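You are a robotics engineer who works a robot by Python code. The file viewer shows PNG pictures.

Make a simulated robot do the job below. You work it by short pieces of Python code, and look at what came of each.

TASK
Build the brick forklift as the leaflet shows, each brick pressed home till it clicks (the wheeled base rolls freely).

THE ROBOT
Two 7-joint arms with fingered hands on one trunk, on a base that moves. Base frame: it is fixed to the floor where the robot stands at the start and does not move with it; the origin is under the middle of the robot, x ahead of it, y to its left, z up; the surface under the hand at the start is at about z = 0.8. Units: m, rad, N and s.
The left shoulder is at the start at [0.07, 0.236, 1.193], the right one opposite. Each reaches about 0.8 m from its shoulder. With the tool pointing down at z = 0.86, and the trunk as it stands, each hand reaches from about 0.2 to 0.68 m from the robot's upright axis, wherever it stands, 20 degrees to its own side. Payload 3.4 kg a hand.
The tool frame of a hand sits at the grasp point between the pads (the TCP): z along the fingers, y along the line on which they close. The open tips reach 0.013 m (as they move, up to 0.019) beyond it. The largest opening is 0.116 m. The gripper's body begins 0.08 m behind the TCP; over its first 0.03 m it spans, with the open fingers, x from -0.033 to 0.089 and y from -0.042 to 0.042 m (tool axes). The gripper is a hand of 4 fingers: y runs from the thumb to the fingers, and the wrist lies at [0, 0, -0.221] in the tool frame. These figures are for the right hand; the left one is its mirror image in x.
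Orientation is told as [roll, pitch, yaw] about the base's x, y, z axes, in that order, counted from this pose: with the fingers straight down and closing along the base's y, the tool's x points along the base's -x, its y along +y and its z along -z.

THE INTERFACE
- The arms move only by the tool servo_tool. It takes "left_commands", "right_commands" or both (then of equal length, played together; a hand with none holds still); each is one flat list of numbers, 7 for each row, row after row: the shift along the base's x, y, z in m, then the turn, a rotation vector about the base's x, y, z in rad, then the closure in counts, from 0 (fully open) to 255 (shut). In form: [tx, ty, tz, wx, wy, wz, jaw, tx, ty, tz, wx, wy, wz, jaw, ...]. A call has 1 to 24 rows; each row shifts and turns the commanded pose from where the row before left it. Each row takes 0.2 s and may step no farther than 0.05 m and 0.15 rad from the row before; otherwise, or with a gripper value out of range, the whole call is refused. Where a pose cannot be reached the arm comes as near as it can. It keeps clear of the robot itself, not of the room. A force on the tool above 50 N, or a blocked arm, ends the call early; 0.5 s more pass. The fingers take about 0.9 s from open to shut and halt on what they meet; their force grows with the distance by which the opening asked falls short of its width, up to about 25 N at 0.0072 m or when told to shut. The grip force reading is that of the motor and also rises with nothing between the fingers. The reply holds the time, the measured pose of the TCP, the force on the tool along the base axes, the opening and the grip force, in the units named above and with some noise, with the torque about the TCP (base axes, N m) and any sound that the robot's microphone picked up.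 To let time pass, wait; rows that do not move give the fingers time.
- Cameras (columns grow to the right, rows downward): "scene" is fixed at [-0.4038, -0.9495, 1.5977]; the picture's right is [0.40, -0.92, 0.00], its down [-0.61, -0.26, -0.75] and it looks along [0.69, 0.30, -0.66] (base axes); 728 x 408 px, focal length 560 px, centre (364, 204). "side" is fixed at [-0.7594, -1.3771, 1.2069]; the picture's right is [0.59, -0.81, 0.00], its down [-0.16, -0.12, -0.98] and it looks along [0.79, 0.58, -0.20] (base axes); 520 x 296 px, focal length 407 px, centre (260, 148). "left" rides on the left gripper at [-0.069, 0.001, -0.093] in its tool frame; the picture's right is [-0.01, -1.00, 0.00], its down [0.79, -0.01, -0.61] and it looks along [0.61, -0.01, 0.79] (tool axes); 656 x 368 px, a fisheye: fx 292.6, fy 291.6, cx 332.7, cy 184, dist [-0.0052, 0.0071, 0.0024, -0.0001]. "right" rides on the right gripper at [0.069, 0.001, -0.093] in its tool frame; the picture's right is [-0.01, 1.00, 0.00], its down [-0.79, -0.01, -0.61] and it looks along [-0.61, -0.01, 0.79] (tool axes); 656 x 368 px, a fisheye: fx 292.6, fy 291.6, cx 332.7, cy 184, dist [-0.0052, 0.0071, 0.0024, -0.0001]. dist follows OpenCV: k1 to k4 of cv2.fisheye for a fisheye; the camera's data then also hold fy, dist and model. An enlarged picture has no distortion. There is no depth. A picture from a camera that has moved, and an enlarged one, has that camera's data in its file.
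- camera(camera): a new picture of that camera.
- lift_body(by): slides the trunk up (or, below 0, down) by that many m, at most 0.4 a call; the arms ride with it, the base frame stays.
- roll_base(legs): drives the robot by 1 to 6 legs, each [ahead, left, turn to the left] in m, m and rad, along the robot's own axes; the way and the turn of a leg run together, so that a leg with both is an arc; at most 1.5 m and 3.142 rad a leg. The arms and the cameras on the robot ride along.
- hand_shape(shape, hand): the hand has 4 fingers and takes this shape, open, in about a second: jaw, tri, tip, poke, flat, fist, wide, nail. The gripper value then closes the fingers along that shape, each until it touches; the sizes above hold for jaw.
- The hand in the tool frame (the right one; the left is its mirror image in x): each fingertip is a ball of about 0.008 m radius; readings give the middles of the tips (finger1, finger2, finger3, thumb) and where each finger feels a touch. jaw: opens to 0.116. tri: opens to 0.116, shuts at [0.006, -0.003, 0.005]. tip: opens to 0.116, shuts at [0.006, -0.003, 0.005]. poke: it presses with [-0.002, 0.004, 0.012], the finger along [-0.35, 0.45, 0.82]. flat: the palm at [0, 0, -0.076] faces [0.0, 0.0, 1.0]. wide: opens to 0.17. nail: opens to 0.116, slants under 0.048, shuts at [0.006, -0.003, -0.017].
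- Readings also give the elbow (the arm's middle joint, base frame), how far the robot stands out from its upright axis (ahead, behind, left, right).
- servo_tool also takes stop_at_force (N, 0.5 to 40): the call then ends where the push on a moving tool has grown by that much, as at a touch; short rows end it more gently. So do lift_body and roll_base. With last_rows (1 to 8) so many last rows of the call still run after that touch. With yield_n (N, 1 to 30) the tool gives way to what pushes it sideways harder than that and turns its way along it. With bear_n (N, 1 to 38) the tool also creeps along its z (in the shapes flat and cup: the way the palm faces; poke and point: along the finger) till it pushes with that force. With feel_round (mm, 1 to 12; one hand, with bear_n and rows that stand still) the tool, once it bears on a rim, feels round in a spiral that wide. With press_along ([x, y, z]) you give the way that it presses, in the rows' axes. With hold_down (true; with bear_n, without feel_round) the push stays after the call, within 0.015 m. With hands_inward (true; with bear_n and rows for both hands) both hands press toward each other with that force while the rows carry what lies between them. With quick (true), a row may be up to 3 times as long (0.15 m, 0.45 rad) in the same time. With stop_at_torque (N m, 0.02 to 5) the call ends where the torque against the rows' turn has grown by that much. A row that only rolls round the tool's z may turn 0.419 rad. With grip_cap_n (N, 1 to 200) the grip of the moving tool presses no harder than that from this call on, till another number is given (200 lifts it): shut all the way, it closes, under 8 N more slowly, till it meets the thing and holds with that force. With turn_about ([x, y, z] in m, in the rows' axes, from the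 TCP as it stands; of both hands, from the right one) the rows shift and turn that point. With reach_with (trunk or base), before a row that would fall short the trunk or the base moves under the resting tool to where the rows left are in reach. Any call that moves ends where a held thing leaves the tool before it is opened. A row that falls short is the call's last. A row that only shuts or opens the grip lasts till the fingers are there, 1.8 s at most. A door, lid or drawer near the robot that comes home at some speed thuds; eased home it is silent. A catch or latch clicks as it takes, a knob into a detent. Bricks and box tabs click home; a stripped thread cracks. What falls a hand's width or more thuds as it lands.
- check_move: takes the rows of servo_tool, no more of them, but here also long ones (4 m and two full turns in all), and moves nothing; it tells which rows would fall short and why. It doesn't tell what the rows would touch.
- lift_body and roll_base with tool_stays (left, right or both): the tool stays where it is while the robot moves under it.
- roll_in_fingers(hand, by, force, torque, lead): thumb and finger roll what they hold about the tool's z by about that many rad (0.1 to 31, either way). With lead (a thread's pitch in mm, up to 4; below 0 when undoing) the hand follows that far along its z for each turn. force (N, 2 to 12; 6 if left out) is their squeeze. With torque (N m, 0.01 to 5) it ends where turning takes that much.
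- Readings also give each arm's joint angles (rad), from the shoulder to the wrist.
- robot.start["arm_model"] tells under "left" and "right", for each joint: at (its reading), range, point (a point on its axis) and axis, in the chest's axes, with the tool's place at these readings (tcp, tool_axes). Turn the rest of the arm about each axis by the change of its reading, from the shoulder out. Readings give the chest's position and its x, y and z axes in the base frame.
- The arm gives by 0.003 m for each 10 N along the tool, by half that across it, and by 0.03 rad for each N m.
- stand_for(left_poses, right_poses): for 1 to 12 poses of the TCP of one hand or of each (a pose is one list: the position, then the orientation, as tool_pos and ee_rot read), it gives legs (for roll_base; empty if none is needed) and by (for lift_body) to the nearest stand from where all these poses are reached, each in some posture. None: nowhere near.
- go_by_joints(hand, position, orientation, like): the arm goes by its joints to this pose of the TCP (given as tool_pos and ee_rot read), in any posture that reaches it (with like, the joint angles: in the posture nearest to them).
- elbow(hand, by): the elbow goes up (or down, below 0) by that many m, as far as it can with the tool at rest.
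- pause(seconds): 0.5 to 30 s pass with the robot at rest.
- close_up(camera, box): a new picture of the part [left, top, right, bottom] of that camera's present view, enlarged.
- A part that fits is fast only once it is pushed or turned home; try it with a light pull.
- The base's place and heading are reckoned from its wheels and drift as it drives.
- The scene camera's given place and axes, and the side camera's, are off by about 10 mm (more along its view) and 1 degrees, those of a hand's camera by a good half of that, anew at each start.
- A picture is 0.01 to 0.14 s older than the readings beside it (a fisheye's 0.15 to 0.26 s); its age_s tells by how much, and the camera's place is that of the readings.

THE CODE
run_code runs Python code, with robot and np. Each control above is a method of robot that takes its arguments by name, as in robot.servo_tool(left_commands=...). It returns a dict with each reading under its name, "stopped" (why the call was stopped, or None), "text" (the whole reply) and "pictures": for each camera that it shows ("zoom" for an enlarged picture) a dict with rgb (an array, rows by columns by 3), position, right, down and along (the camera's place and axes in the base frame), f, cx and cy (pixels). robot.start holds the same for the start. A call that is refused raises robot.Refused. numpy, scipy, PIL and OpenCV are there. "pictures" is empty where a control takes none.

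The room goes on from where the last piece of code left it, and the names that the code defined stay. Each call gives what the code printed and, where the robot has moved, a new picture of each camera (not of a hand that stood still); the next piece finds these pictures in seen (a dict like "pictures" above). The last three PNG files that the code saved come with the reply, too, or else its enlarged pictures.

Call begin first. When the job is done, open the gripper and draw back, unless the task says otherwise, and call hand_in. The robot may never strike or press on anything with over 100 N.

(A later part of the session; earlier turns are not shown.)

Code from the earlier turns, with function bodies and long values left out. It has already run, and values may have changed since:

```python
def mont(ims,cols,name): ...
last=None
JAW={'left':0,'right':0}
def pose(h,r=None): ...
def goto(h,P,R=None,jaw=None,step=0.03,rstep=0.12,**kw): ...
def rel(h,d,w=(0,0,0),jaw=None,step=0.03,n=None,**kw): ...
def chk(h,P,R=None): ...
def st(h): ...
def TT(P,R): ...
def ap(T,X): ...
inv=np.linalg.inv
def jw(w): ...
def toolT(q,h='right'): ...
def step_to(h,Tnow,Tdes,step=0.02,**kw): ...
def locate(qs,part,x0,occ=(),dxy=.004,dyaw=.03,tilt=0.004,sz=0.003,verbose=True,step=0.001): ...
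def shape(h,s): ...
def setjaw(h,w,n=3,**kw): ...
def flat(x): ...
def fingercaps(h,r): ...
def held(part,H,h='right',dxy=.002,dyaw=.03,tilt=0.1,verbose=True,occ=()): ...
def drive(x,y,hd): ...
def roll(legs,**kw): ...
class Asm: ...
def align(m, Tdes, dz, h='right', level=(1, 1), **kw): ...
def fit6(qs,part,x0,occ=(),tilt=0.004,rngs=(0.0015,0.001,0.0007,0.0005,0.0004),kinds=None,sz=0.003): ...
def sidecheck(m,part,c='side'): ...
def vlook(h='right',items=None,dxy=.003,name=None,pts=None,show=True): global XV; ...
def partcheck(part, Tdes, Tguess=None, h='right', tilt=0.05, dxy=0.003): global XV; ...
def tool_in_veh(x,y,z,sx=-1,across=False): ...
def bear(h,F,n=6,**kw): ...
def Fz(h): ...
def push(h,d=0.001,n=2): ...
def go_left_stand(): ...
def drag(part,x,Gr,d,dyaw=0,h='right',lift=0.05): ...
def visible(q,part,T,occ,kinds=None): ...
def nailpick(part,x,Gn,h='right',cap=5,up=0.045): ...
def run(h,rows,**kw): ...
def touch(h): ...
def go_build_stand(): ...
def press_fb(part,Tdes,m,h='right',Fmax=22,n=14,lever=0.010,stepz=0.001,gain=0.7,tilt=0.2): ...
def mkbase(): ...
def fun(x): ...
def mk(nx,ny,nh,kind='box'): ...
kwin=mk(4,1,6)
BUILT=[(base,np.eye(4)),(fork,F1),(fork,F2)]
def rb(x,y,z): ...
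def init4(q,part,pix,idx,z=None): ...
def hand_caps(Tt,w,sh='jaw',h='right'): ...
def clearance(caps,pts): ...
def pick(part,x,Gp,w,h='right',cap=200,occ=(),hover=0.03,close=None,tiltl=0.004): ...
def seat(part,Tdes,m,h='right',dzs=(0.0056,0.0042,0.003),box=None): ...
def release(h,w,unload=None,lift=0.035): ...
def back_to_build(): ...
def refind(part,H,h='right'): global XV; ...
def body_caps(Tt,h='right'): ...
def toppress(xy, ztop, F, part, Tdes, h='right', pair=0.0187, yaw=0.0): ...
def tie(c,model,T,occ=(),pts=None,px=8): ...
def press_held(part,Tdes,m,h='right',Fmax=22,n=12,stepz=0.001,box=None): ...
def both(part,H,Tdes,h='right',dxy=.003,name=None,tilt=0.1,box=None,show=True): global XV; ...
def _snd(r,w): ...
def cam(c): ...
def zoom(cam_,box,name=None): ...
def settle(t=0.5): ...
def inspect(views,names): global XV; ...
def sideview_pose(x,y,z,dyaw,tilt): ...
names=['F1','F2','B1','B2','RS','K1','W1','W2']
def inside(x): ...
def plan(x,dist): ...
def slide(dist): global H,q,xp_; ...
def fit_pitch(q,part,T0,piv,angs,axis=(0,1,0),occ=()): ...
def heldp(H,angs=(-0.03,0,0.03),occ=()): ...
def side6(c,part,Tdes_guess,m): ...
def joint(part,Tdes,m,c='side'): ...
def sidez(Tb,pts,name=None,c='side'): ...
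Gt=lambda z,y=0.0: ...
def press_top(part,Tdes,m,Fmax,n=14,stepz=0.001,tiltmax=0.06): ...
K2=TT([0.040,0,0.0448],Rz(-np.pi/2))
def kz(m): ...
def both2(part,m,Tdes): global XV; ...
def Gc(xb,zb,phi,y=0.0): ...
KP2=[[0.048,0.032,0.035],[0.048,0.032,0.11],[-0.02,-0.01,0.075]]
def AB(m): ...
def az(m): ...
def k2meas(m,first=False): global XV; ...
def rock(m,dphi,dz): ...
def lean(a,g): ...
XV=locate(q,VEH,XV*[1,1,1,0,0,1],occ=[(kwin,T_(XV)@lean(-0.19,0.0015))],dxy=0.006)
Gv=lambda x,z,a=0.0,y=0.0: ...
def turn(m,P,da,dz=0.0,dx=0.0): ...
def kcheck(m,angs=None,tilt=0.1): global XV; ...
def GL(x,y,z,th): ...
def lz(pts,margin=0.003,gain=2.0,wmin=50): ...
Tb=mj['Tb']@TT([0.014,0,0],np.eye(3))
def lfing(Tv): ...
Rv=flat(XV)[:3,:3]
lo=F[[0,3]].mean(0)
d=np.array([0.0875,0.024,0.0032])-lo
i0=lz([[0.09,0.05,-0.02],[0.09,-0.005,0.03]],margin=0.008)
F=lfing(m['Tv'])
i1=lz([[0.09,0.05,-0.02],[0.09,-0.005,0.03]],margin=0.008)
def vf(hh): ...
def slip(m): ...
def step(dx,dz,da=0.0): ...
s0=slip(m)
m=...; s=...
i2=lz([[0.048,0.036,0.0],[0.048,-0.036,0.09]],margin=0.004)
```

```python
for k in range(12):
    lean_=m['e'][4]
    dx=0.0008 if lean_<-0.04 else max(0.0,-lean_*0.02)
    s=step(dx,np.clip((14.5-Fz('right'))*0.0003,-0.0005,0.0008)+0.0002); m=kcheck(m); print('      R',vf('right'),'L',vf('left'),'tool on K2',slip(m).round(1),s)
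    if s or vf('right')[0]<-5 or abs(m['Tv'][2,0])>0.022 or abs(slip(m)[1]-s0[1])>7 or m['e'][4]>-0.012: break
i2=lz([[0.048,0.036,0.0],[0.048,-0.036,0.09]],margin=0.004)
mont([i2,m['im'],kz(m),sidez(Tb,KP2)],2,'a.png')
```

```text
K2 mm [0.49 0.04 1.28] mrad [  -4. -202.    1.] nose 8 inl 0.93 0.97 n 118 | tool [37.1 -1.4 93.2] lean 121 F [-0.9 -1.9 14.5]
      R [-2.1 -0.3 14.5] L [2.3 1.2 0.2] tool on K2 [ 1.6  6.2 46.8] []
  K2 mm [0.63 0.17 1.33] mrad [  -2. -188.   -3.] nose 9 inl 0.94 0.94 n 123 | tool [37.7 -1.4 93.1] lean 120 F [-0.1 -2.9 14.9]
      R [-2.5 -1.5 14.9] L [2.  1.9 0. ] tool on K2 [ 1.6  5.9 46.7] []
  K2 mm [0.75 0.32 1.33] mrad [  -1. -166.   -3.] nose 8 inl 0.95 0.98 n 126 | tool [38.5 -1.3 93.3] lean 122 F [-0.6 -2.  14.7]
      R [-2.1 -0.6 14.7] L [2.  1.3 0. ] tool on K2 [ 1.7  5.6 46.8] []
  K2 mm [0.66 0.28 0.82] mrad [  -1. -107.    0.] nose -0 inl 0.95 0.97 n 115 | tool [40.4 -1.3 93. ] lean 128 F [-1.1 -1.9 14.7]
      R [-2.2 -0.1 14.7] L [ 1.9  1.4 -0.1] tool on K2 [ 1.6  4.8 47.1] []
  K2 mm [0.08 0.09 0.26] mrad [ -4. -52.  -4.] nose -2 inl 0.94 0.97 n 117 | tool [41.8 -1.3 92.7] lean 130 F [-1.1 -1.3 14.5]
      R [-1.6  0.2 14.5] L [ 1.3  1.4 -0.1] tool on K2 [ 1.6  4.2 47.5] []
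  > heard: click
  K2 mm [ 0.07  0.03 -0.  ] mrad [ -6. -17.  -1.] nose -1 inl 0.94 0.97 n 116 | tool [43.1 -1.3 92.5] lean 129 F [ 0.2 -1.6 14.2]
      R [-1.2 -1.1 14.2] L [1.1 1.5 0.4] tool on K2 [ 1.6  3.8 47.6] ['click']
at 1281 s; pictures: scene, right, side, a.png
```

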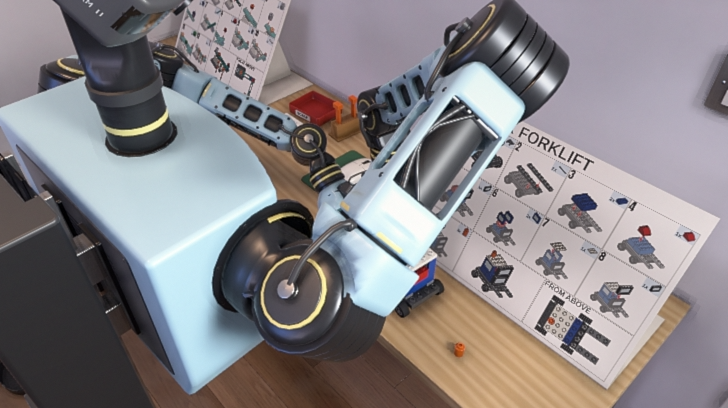

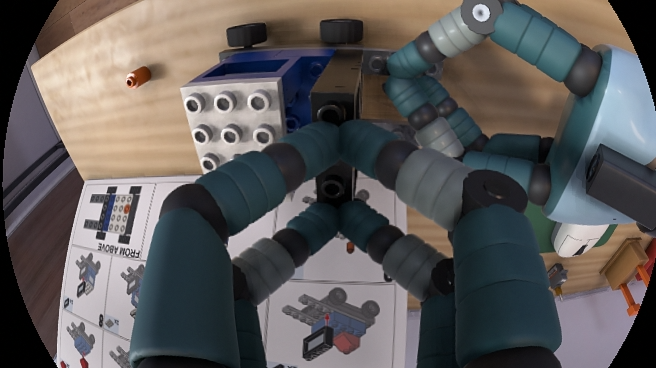

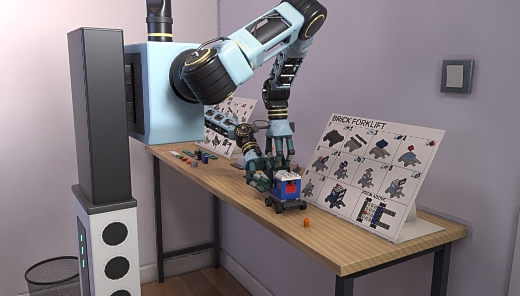

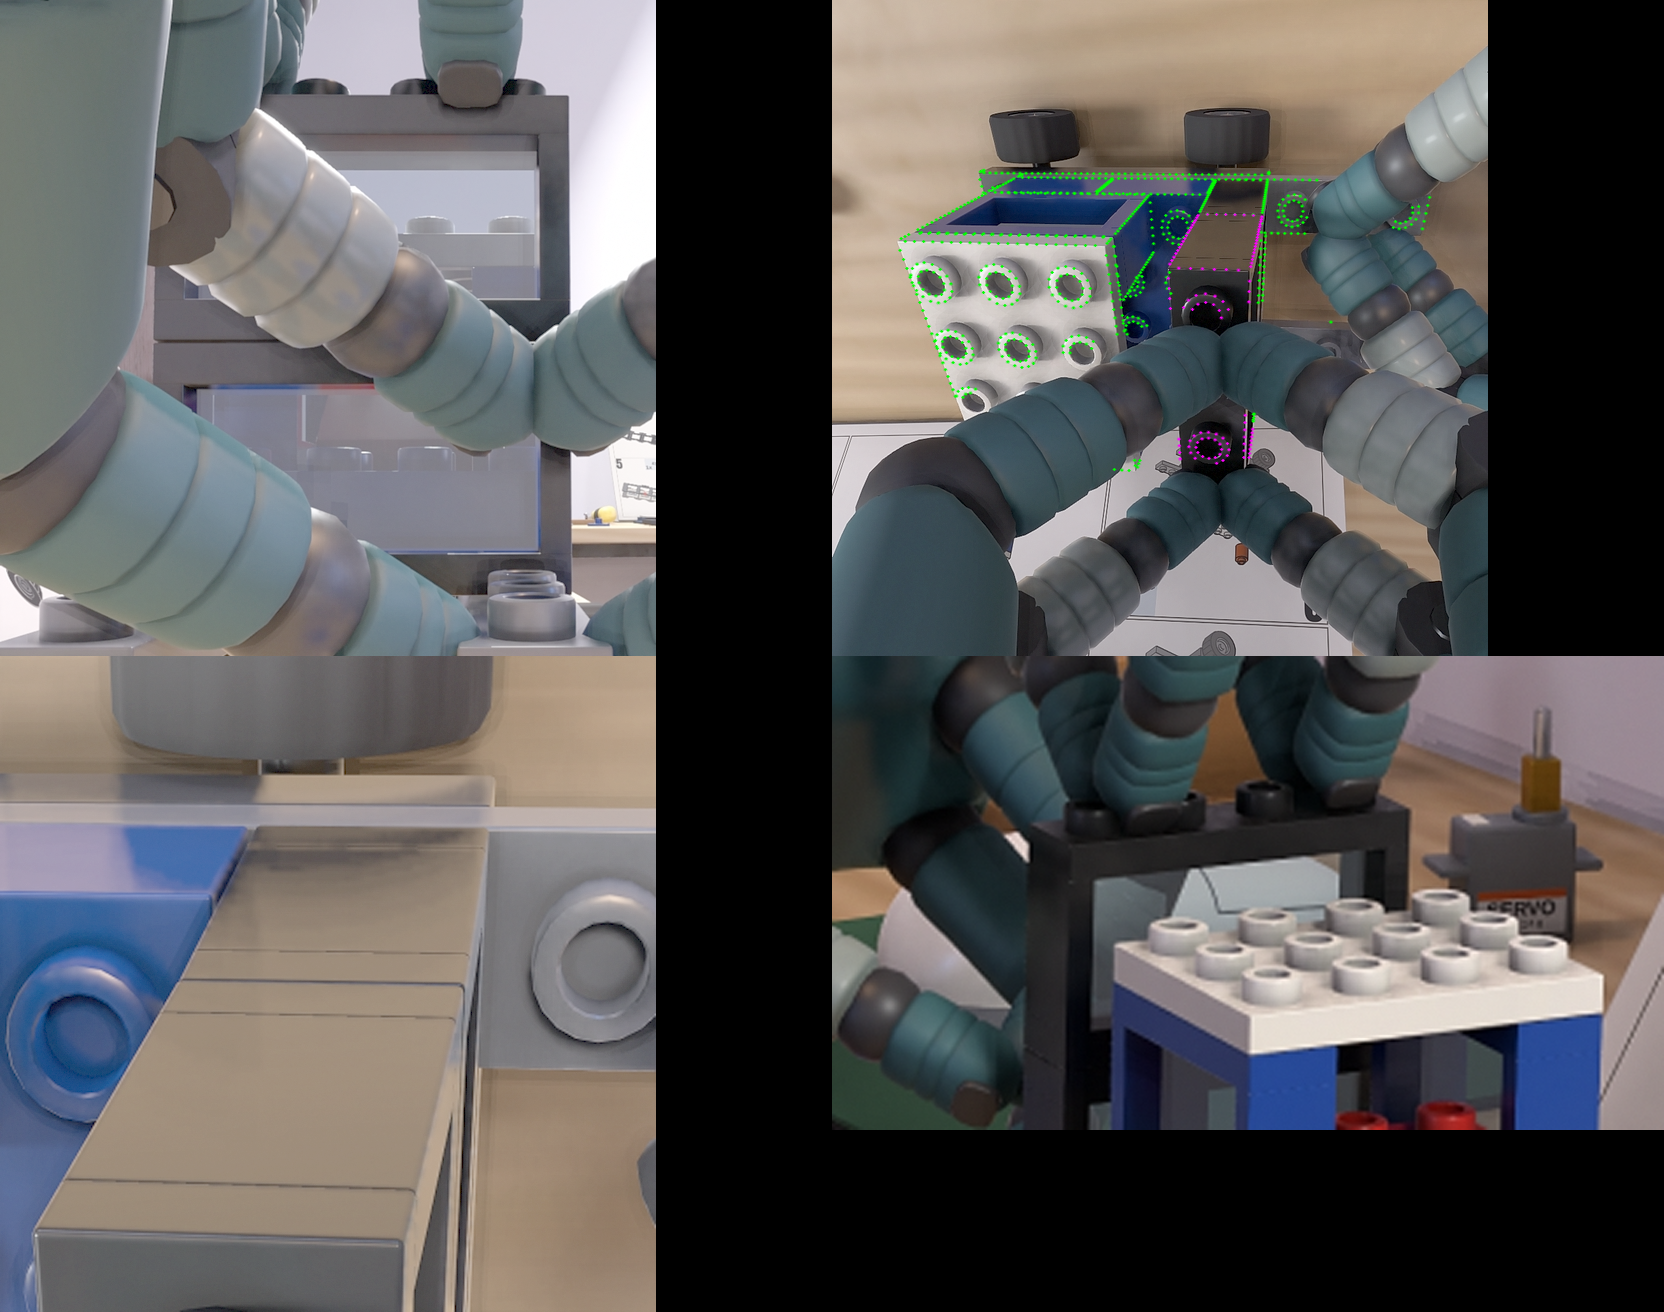

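```python
for k in range(4):
    if m['e'][4]>-0.005: break
    s=step(0.0003,np.clip((17.5-Fz('right'))*0.0003,-0.0005,0.0008)); m=kcheck(m); print('      R',vf('right'),'L',vf('left'),s)
    if 'pop' in s or abs(m['Tv'][2,0])>0.022: break
i2=lz([[0.048,0.036,0.0],[0.048,-0.036,0.09]],margin=0.004); i3=kz(m)
mont([i2,i3],2,'a.png')
```

```text
K2 mm [ 0.06 -0.   -0.16] mrad [-4.  0.  0.] nose -1 inl 0.95 0.96 n 116 | tool [43.6 -1.3 92.3] lean 129 F [-1.1 -0.6 14. ]
      R [-1.1  0.6 14. ] L [ 0.7  1.  -0.3] []
at 1283 s; pictures: scene, side, a.png
```

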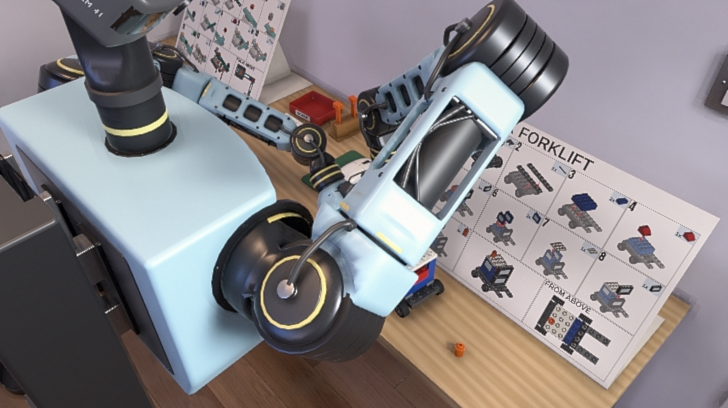

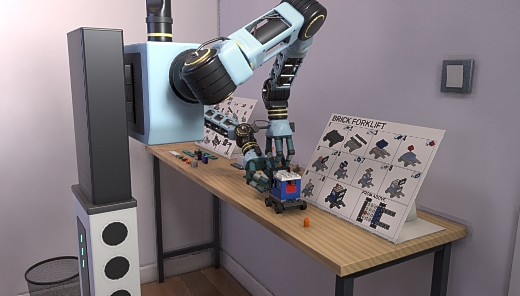

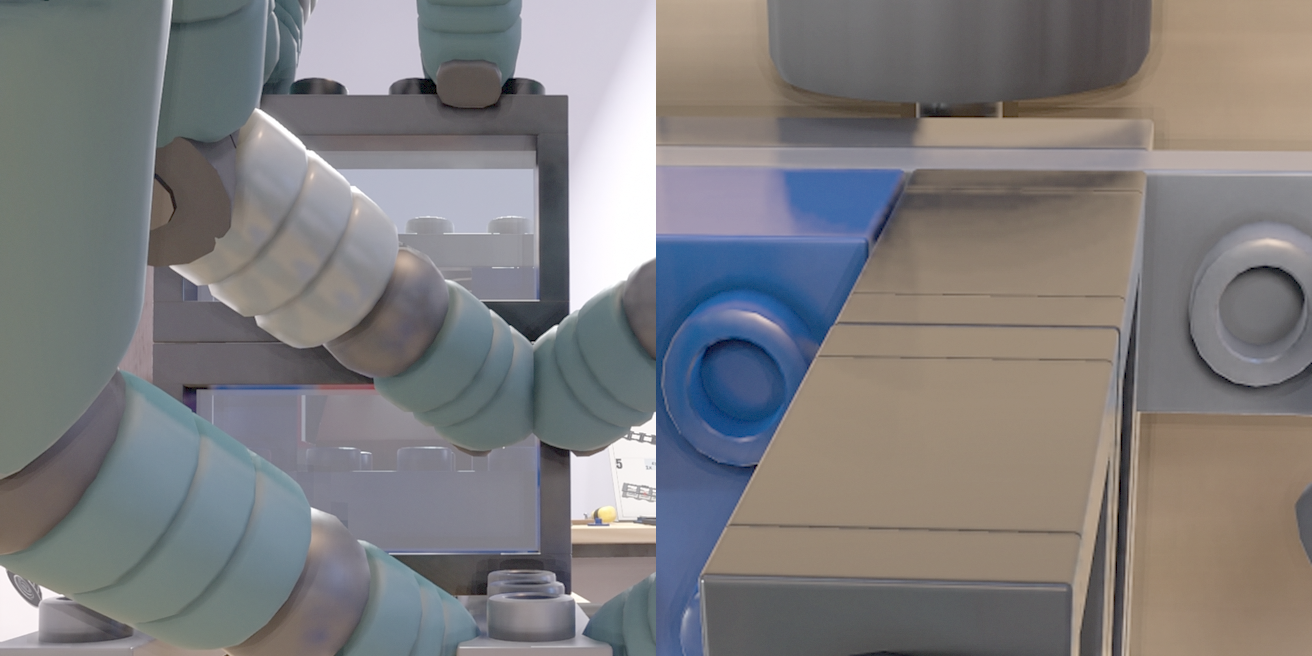

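```python
for k in range(9):
    Hx=(vf('right')[0]-vf('left')[0])/2
    s=step(np.clip(Hx*0.0002,-0.0003,0.0003),-0.0008); print('R',vf('right'),'L',vf('left'),s)
    if Fz('right')<3.5: break
m=kcheck(m)
run('right',[[0,0,0,0,0,0,255]]*3,grip_cap_n=3); settle(); st('right')
run('right',[[0,0,0.0002,0,0,0,jw(v)] for v in (0.008,0.0115,0.015,0.0185,0.022,0.026,0.026)],grip_cap_n=200); settle(); st('right'); touch('right')
rel('right',[0,0,0.008],n=5,stop_at_force=2); rel('right',[0,0,0.022],n=4); settle()
m=kcheck(m)
i2=lz([[0.048,0.036,0.0],[0.048,-0.036,0.09]],margin=0.004)
mont([i2,m['im']],2,'a.png')
```

```text
R [-0.9  0.8 14.2] L [0.7 0.9 0.1] []
R [ 0.1  1.4 12.2] L [-0.6  0.6  0.2] []
R [-0.2  1.1  9.7] L [-0.2  1.2  0.1] []
R [-0.4  0.5  9.6] L [-0.   1.1 -0.1] []
R [ 0.2 -1.   6.2] L [-0.2  2.1 -0.2] []
R [0.3 0.2 4. ] L [-0.7  1.6 -0.1] []
R [0.1 0.  2. ] L [-0.   1.5  0.5] []
  K2 mm [-0.03 -0.01 -0.12] mrad [-5. -1.  3.] nose 1 inl 0.94 0.95 n 124 | tool [43.5 -1.3 92.8] lean 126 F [0.  0.1 2. ]
right P [ 0.2002 -0.7528  0.9271] rpy [-0.128 -0.004 -0.558] F [-0.18, 0.39, 4.6] M [-0.04, -0.04, 0.01] w 0.0077 gf 2.7
  > heard: pop
right P [ 0.1993 -0.7537  0.926 ] rpy [-0.127 -0.001 -0.561] F [0.23, 0.12, 0.38] M [0.03, 0.0, 0.01] w 0.0266 gf 0.1
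  touch None
  K2 mm [-0.86  0.07  0.16] mrad [ -4. -25.   1.] nose -1 inl 0.91 0.92 n 246 | tool [ 43.8  -1.4 123.3] lean 126 F [-0.1  0.2  0.2]
at 1300 s; pictures: scene, right, side, a.png
```

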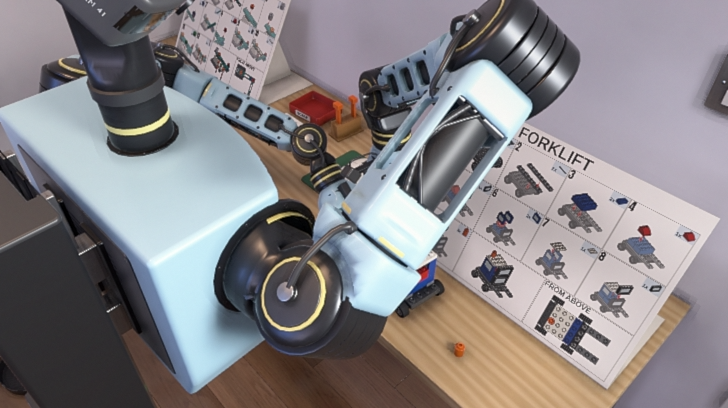

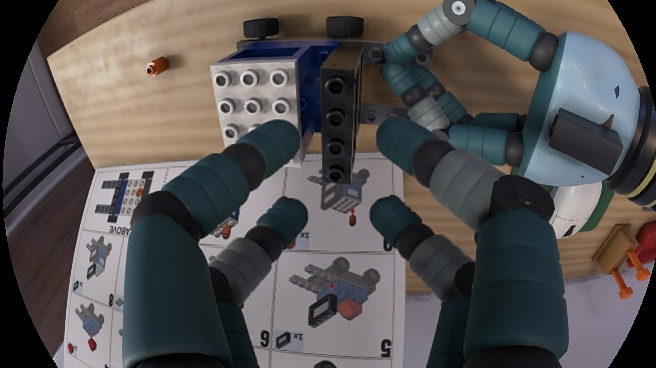

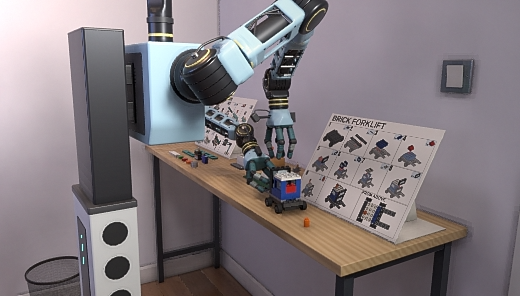

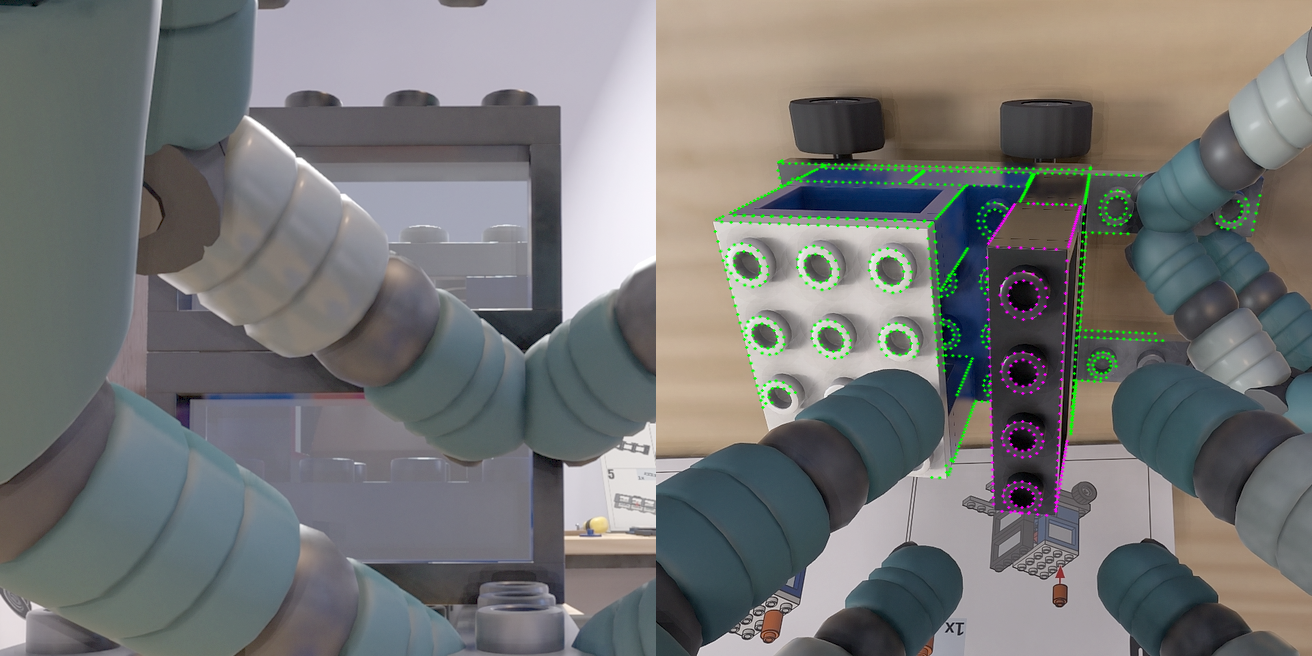

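```python
h='right'
step_to(h,m['Tt'],m['Tv']@Gv(0.040,0.122),step=0.005); run(h,[[0,0,0,0,0,0,255]]*5,grip_cap_n=12); settle(); print(np.round(last['right_fingertips'],4))
def mast(m):
    # lean of the two mast windows together about the lower one's base, and of the upper one alone
    m=kcheck(m,angs=[-0.025,0.0]); G=inv(m['Tv'])@m['Tt']; ft=ap(G,np.array(last['right_fingertips']))*1000
    top=ap(inv(m['Tv'])@m['Tp'],np.array([0,0,0.0404]))*1000
    print('      mast top',top.round(2),'tips mid',ft.mean(0).round(1),'R',vf('right'),'L',vf('left')); m['top']=top; m['mid']=ft.mean(0); return m
m=mast(m)
def tipsto(m,x,z,**kw):
    G=inv(m['Tv'])@m['Tt']; mid=np.array(last['right_fingertips']).mean(0); Gd=Gv(0,0); Gd[:3,3]=np.array([x,0,z])-Gd[:3,:3]@mid
    return step_to(h,m['Tt'],m['Tv']@Gd,**kw)
tipsto(m,m['top'][0]/1000+0.0003,0.102,step=0.004,stop_at_force=2); settle(); m=mast(m)
tipsto(m,m['top'][0]/1000+0.0003,0.0975,step=0.0015,stop_at_force=2); settle(); m=mast(m)
i2=lz([[0.048,0.036,0.04],[0.048,-0.036,0.11]],margin=0.004)
mont([i2,m['im']],2,'a.png')
```

```text
move mm [-3.2693 -2.4074 -1.343 ] mrad [107.3625 -65.9889 -20.1166]
[[ 0.0191  0.0035  0.0042]
 [-0.0193  0.0058  0.0052]
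 [-0.0194 -0.0047  0.0052]
 [ 0.0183 -0.0059  0.0038]]
  K2 mm [-0.73  0.1   0.16] mrad [ -5. -28.   3.] nose -2 inl 0.94 0.97 n 143 | tool [ 39.9   0.3 122. ] lean 1 F [ 0.4  0.4 -0.2]
      mast top [38.14  0.29 85.35] tips mid [ 39.6   0.  117.4] R [ 0.6 -0.1 -0.2] L [-0.1 -0.3  0.6]
  move mm [ -0.5982  -0.913  -15.4406] mrad [-0.7213 -3.2535 -3.1117]
  K2 mm [-0.74  0.15  0.19] mrad [ -4. -28.   2.] nose -2 inl 0.93 0.97 n 117 | tool [ 38.8  -0.2 106.3] lean 2 F [-0.1  0.1  0.1]
      mast top [38.14  0.33 85.38] tips mid [ 38.5  -0.5 101.7] R [-0.   0.1  0.1] L [-0.  -0.5 -0. ]
  move mm [-0.4423  0.243  -4.2214] mrad [-0.6458 -3.7691 -3.3312]
  K2 mm [-0.74  0.2   0.22] mrad [ -4. -28.   2.] nose -3 inl 0.93 0.98 n 109 | tool [ 38.7   0.5 102.6] lean 0 F [-0.1  0.   0. ]
      mast top [38.15  0.36 85.4 ] tips mid [38.4  0.1 98. ] R [-0.1  0.1  0. ] L [ 0.2  0.2 -0.3]
at 1307 s; pictures: scene, right, side, a.png
```

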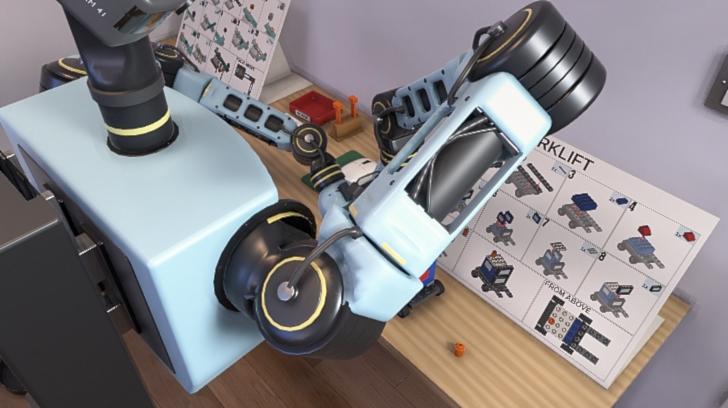

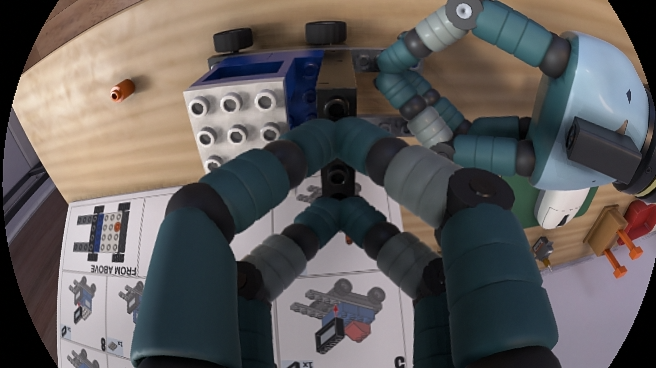

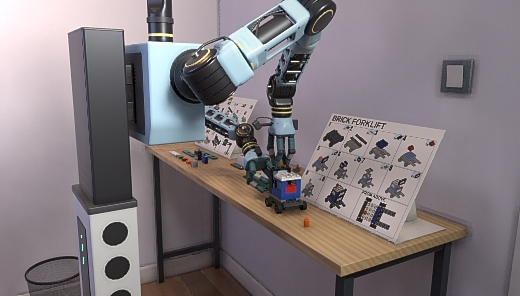

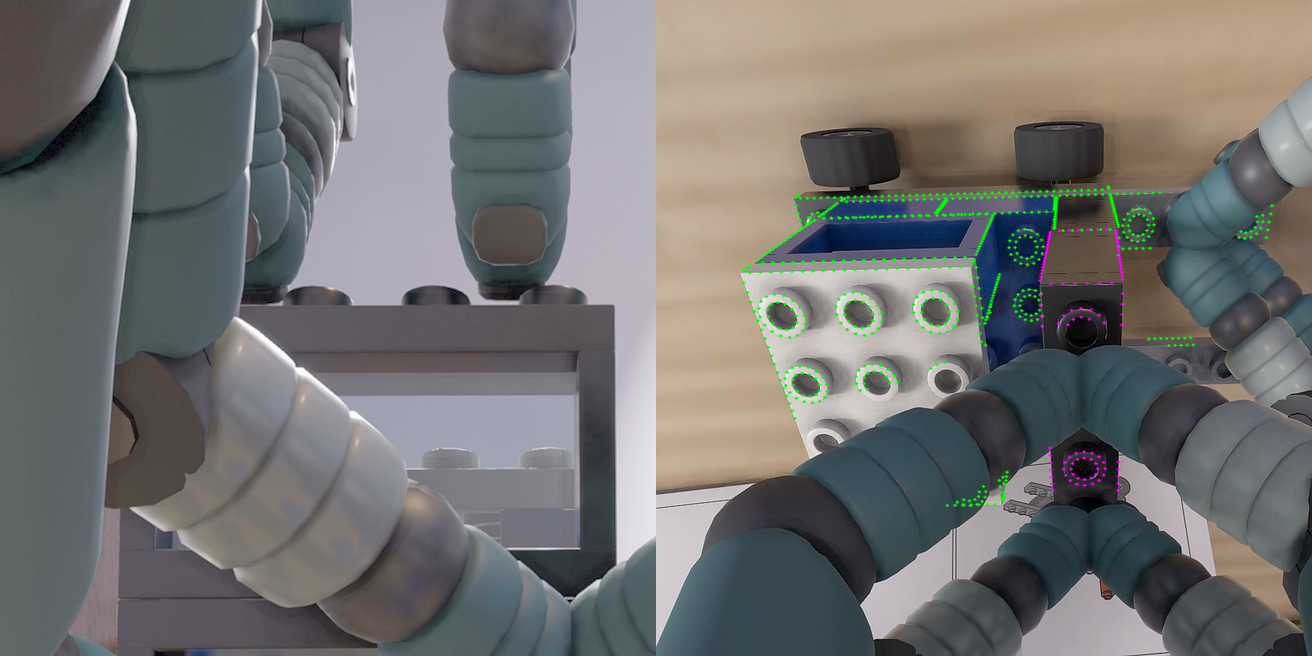

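```python
rel(h,[0,0,-0.007],n=14,stop_at_force=2.5); settle(); m=mast(m); touch(h)
heard=[]
for k in range(10):
    need=(40.0-m['top'][0])/1000
    dx=np.clip(need*0.6,-0.0003,0.0005) if Fz(h)>4.5 else 0.0
    s=step(dx,np.clip((11-Fz(h))*0.0003,-0.0005,0.001)); heard+=s; m=mast(m); print('     ',s)
    if abs(m['Tv'][2,0])>0.022 or 'pop' in s: break
    if abs(m['top'][0]-40)<0.2 and Fz(h)>9.5: break
i2=lz([[0.048,0.036,0.0],[0.048,-0.036,0.09]],margin=0.004)
mont([i2,kz(m)],2,'a.png')
```

```text
STOPPED stopped in row 12 (right hand): the force on the tool changed by as much as was asked; the commanded pose now 
  K2 mm [-0.6   0.18  0.26] mrad [ -3. -25.   3.] nose -3 inl 0.94 0.97 n 105 | tool [39.3  0.1 97.7] lean 0 F [-0.6  0.5  2. ]
      mast top [38.37  0.32 85.45] tips mid [39.  -0.2 93.1] R [0.1 0.8 2. ] L [-0.4 -0.4 -0.2]
  touch None
  K2 mm [-0.61  0.19  0.22] mrad [ -2. -25.   2.] nose -4 inl 0.92 0.98 n 105 | tool [39.2  0.1 97.7] lean 0 F [-0.4  0.9  1.6]
      mast top [38.38  0.28 85.41] tips mid [38.9 -0.3 93.1] R [0.5 0.8 1.6] L [-0.2 -0.4  0.1]
      []
  K2 mm [-0.67  0.21 -0.29] mrad [  8. -30.   3.] nose -2 inl 0.93 0.93 n 90 | tool [39.   0.4 97.3] lean -1 F [ 0.1 -0.1  3.9]
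      mast top [38.1  -0.11 84.89] tips mid [38.6  0.  92.7] R [-0.  -0.1  3.9] L [-0.6 -0.3  1. ]
      []
  > heard: click
  K2 mm [-0.63  0.2   0.27] mrad [ -6. -24.   2.] nose 1 inl 0.91 0.98 n 109 | tool [39.3  0.5 96.9] lean -3 F [ 0.7 -0.   5.4]
      mast top [38.41  0.43 85.46] tips mid [39.   0.2 92.3] R [ 0.3 -0.6  5.4] L [-0.1 -0.1 -0. ]
      ['click']
  K2 mm [-0.26  0.21  0.19] mrad [ -3. -15.   2.] nose -1 inl 0.94 0.97 n 109 | tool [40.   0.3 96.6] lean -1 F [0.  0.6 8.2]
      mast top [39.15  0.33 85.39] tips mid [40.   0.1 92. ] R [0.5 0.3 8.2] L [-0.1 -0.1  0.4]
      []
  K2 mm [-0.16  0.19  0.1 ] mrad [ -3. -11.   2.] nose -2 inl 0.95 0.97 n 108 | tool [40.3  0.3 96.5] lean -1 F [-0.4  1.   8.3]
      mast top [39.41  0.31 85.3 ] tips mid [40.3  0.1 92. ] R [0.7 0.8 8.3] L [-0.5 -0.1  0.2]
      []
  K2 mm [ 0.04  0.11 -0.04] mrad [-2. -3.  2.] nose -3 inl 0.95 0.98 n 97 | tool [40.8  0.2 96.1] lean -1 F [-0.9  0.9 11.4]
      mast top [39.93  0.2  85.16] tips mid [40.8 -0.  91.5] R [ 0.2  1.3 11.4] L [-0.2 -0.5  0.1]
      []
at 1319 s; pictures: scene, right, side, a.png
```

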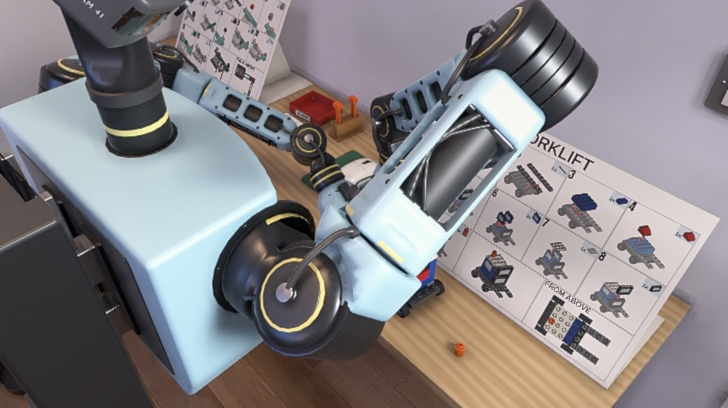

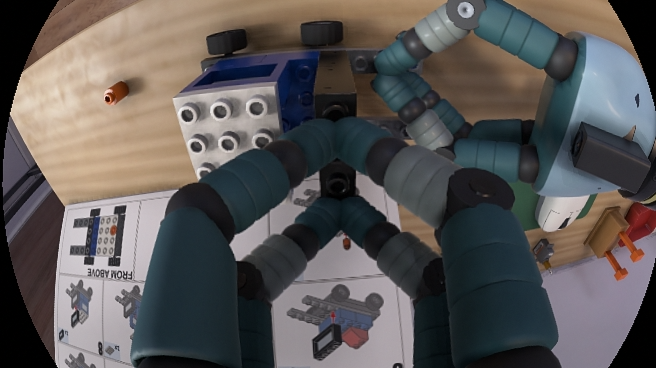

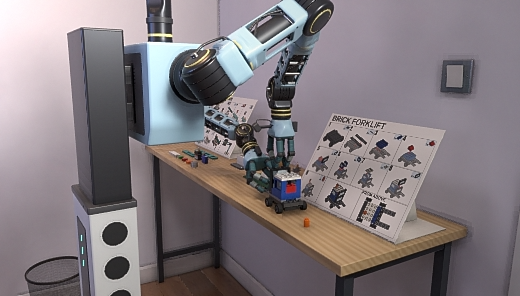

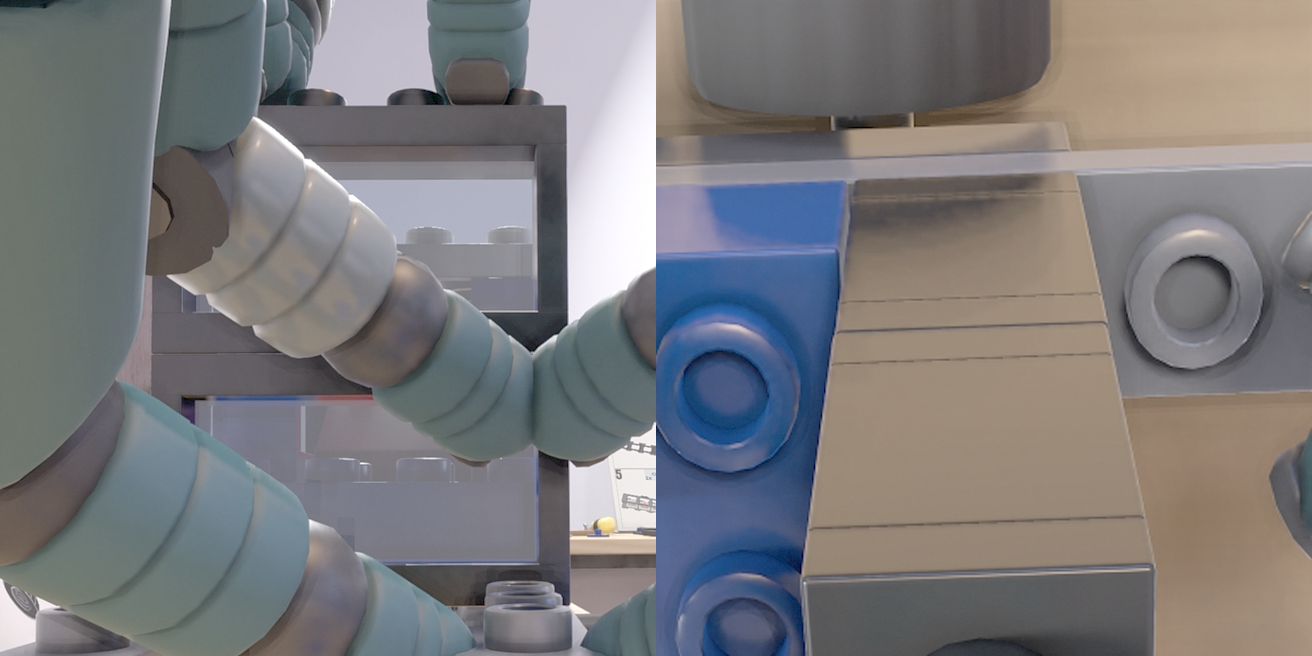

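```python
for k in range(3):
    s=step(0.0,0.0007); m=mast(m); print('     ',s)
    if Fz(h)>13.5: break
for k in range(14):
    dx=np.clip((40.0-m['top'][0])/1000*0.5,-0.0002,0.0002)
    s=step(dx,-0.0007); m=mast(m); print('     ',s)
    if Fz(h)<0.6 or s: break
if not s:
    rel(h,[0,0,0.005],n=6); rel(h,[0,0,0.02],n=4); settle(); m=mast(m)
mont([lz([[0.048,0.036,0.0],[0.048,-0.036,0.09]],margin=0.004),m['im']],2,'a.png')
```

```text
K2 mm [ 0.05  0.15 -0.01] mrad [-3. -3.  2.] nose -3 inl 0.96 0.98 n 96 | tool [40.8  0.4 96. ] lean -1 F [ 0.1  0.3 11.2]
      mast top [39.94  0.27 85.19] tips mid [40.7  0.1 91.4] R [ 0.3  0.1 11.2] L [-0.4  0.  -0.1]
      []
  K2 mm [ 0.12  0.14 -0.11] mrad [-3. -0.  2.] nose -0 inl 0.95 0.97 n 95 | tool [40.9  0.4 95.8] lean -2 F [-0.3  0.3 14.1]
      mast top [40.11  0.25 85.09] tips mid [40.9  0.2 91.2] R [ 0.1  0.4 14.1] L [ 0.1 -0.1  0.2]
      []
  K2 mm [ 0.11  0.21 -0.04] mrad [-3.  0.  2.] nose -0 inl 0.94 0.97 n 94 | tool [40.9  0.4 95.8] lean -2 F [-0.   0.6 13.6]
      mast top [40.11  0.32 85.16] tips mid [40.9  0.2 91.2] R [ 0.5  0.4 13.6] L [-0.1  0.  -0.2]
      []
  K2 mm [ 0.11  0.24 -0.02] mrad [-3. -0.  2.] nose -1 inl 0.93 0.96 n 94 | tool [40.9  0.6 95.9] lean -2 F [ 0.9 -0.4 12.2]
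      mast top [40.1   0.35 85.17] tips mid [40.9  0.4 91.3] R [ 0.1 -0.9 12.2] L [-0.5  0.3 -0.2]
      []
  K2 mm [ 0.12  0.18 -0.05] mrad [-4. -1.  2.] nose -2 inl 0.94 0.96 n 94 | tool [40.9  0.6 96. ] lean -1 F [ 1.3 -0.1  9.4]
      mast top [40.09  0.33 85.15] tips mid [40.9  0.4 91.4] R [ 0.7 -1.1  9.4] L [-0.5  0.7  0.3]
      []
  K2 mm [ 0.12  0.15 -0.14] mrad [-3. -0.  3.] nose -3 inl 0.94 0.97 n 108 | tool [41.   0.5 96.2] lean -1 F [ 0.3 -0.3  7. ]
      mast top [40.1   0.27 85.06] tips mid [40.9  0.3 91.6] R [-0.1 -0.4  7. ] L [-0.2  0.5 -0.1]
      []
  K2 mm [ 0.15  0.14 -0.11] mrad [-4. -1.  3.] nose -4 inl 0.95 0.97 n 108 | tool [41.   0.6 96.3] lean -0 F [ 1.  -0.6  6.7]
      mast top [40.11  0.3  85.09] tips mid [40.9  0.4 91.7] R [ 0.  -1.1  6.7] L [ 0.1  0.9 -0.2]
      []
  K2 mm [ 0.13  0.16 -0.04] mrad [-5. -1.  3.] nose -3 inl 0.95 0.98 n 108 | tool [40.9  0.6 96.2] lean -0 F [ 1.  -0.5  6.7]
      mast top [40.1   0.36 85.16] tips mid [40.9  0.4 91.6] R [ 0.1 -1.1  6.7] L [-0.   0.8  0.1]
      []
  K2 mm [ 0.13  0.16 -0.05] mrad [-4. -1.  3.] nose -2 inl 0.95 0.97 n 97 | tool [40.8  0.7 96.5] lean -0 F [1.2 0.1 4.4]
      mast top [40.09  0.31 85.15] tips mid [40.8  0.5 91.9] R [ 0.8 -1.   4.4] L [-1.   0.8  0.2]
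      []
  K2 mm [ 0.11  0.15 -0.09] mrad [-4. -1.  3.] nose -2 inl 0.95 0.97 n 98 | tool [40.9  0.6 96.5] lean 0 F [0.4 0.5 4.5]
      mast top [40.08  0.32 85.11] tips mid [40.9  0.4 91.9] R [ 0.6 -0.1  4.5] L [-0.2  0.7  0. ]
      []
  K2 mm [ 0.13  0.24 -0.  ] mrad [-3. -1.  3.] nose -2 inl 0.95 0.98 n 98 | tool [40.6  0.9 96.9] lean 0 F [0.8 0.3 2.7]
      mast top [40.08  0.39 85.2 ] tips mid [40.2  0.6 92.2] R [ 0.7 -0.5  2.7] L [-0.9  0.5  0.2]
      []
  K2 mm [ 0.11  0.16 -0.07] mrad [-4. -1.  3.] nose -3 inl 0.95 0.97 n 101 | tool [40.6  0.7 97. ] lean 1 F [0.7 0.3 1.6]
      mast top [40.07  0.31 85.13] tips mid [40.2  0.4 92.3] R [ 0.7 -0.5  1.6] L [-0.8  0.2  0.1]
      []
  K2 mm [ 0.11  0.14 -0.12] mrad [-3. -1.  3.] nose -3 inl 0.95 0.96 n 110 | tool [40.4  0.6 97.6] lean 1 F [0.2 0.7 0.2]
      mast top [40.06  0.27 85.08] tips mid [40.   0.2 92.9] R [0.7 0.2 0.2] L [-0.7  0.1  0.4]
      []
  K2 mm [ 0.13  0.15 -0.12] mrad [-3. -2.  4.] nose -2 inl 0.95 0.96 n 144 | tool [ 40.9   0.4 122.3] lean 0 F [ 0.2 -0.1 -0.1]
      mast top [40.06  0.28 85.08] tips mid [ 40.5   0.1 117.6] R [ 0.  -0.2 -0.1] L [-0.1  0.5  0.7]
at 1339 s; pictures: scene, right, side, a.png
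```

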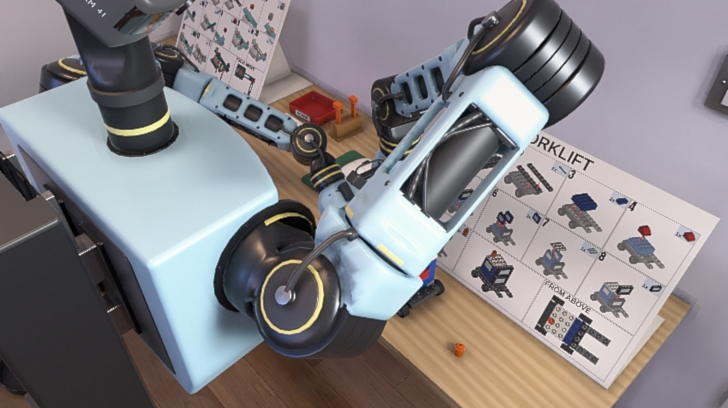

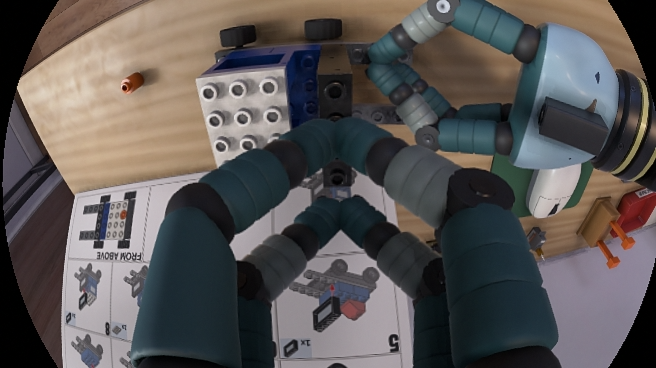

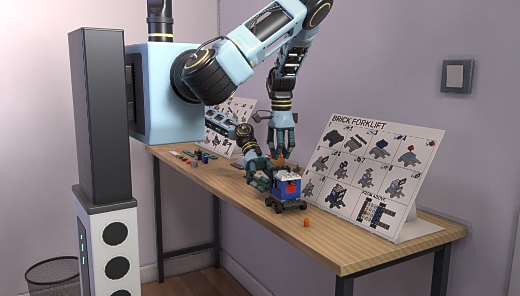

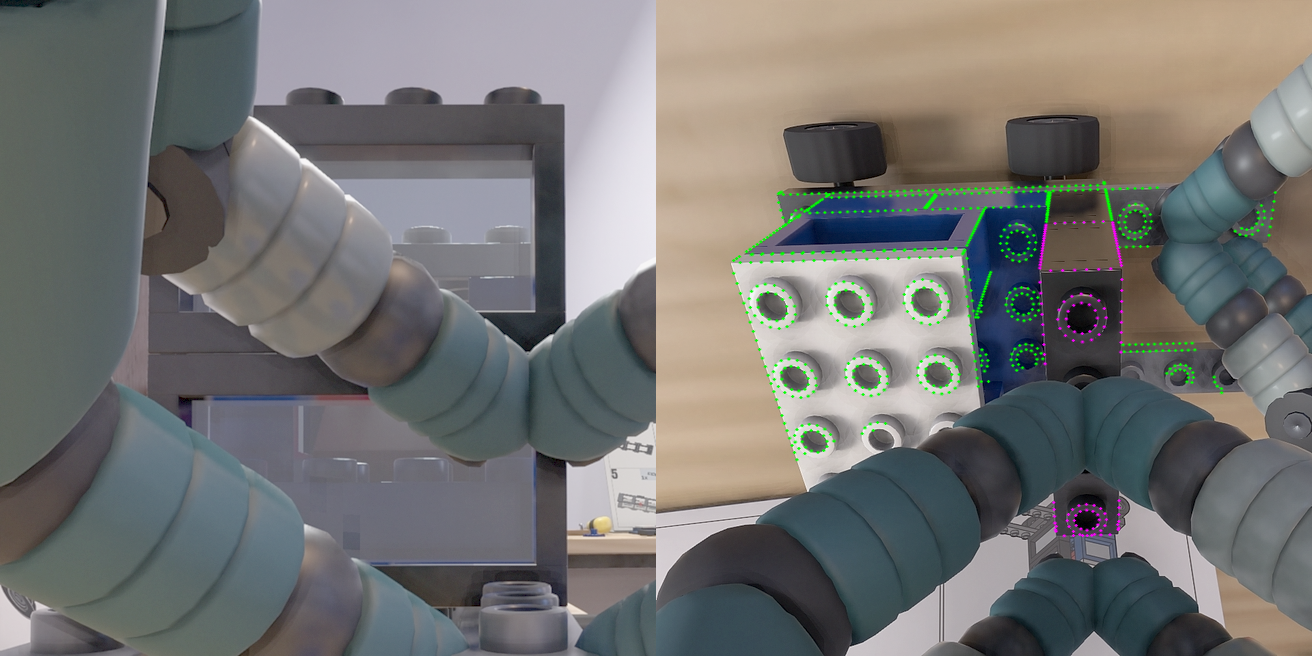

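```python
BUILT.append((kwin,K2)); VEH=Asm(BUILT); names.append('K2')
rel(h,[0,0,0.015])
Td=flat(XV)@Gv(-0.13,0.13,y=0.0)
print(chk(h,Td[:3,3],Td[:3,:3])[:150])
goto(h,Td[:3,3],Td[:3,:3],jaw=jw(0.10),step=0.02,grip_cap_n=200); settle(); st(h)
z1=zoom('scene',[525,270,635,385]); z2=zoom('scene',[405,205,525,305])
mont([z1['rgb'],z2['rgb']],2,'a.png')
```

```text
every row is in reach
right fingertips at the last pose, as now bent (base frame): [[0.09, -0.882, 0.959], [0.123, -0.901, 0.958], [0.117, -0.911, 0.9
right P [ 0.1024 -0.8945  0.9628] rpy [-0.001  0.002 -0.575] F [-0.18, -0.03, -0.07] M [0.01, -0.01, 0.02] w 0.0996 gf 0.0
at 1343 s; pictures: scene, right, side, a.png
```

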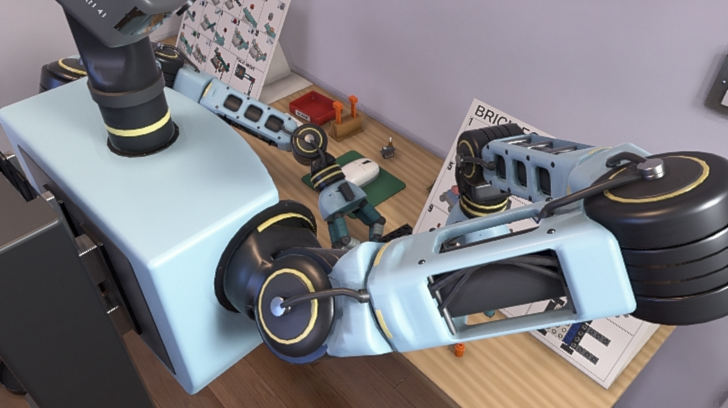

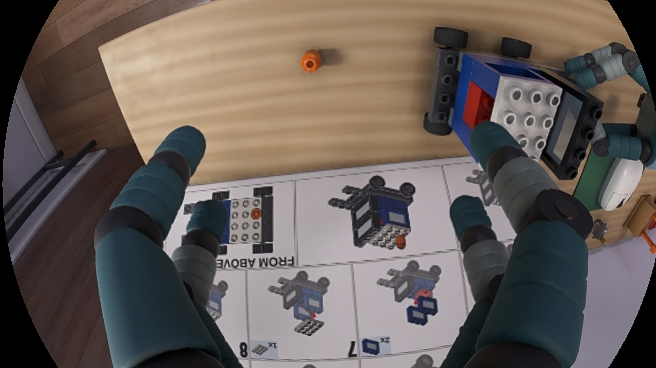

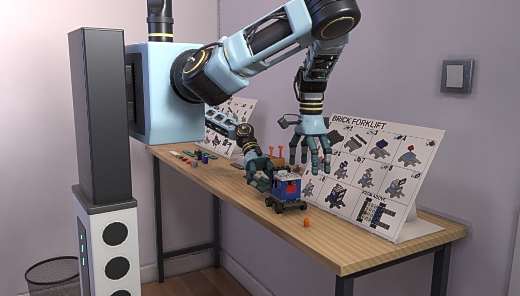

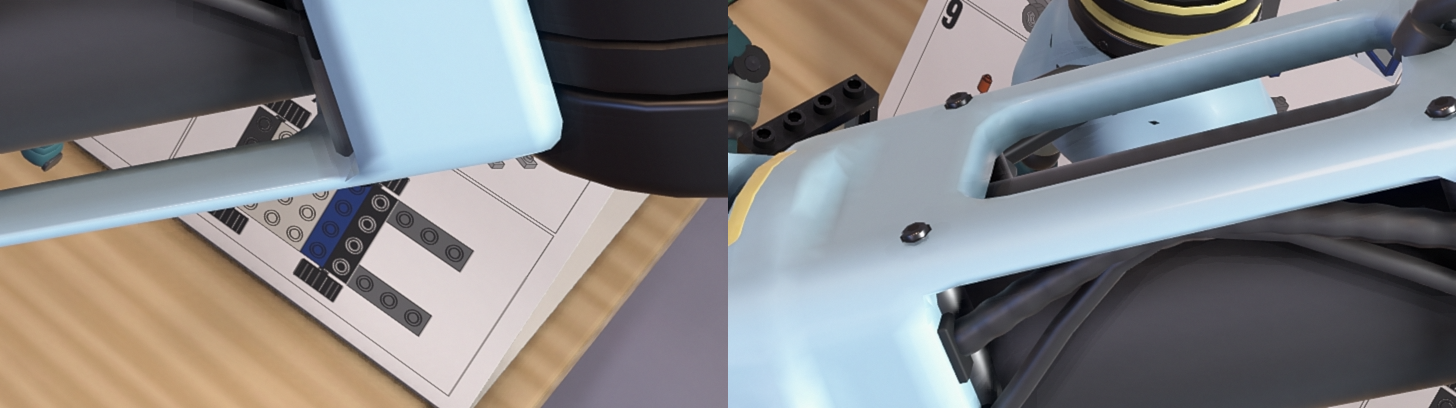

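```python
z1=zoom('right',[195,172,300,277]); z2=zoom('right',[320,165,425,270])
mont([np.ascontiguousarray(z1['rgb'][::-1,::-1]),np.ascontiguousarray(z2['rgb'][::-1,::-1])],2,'a.png')
```

```text
at 1343 s; pictures: a.png
```

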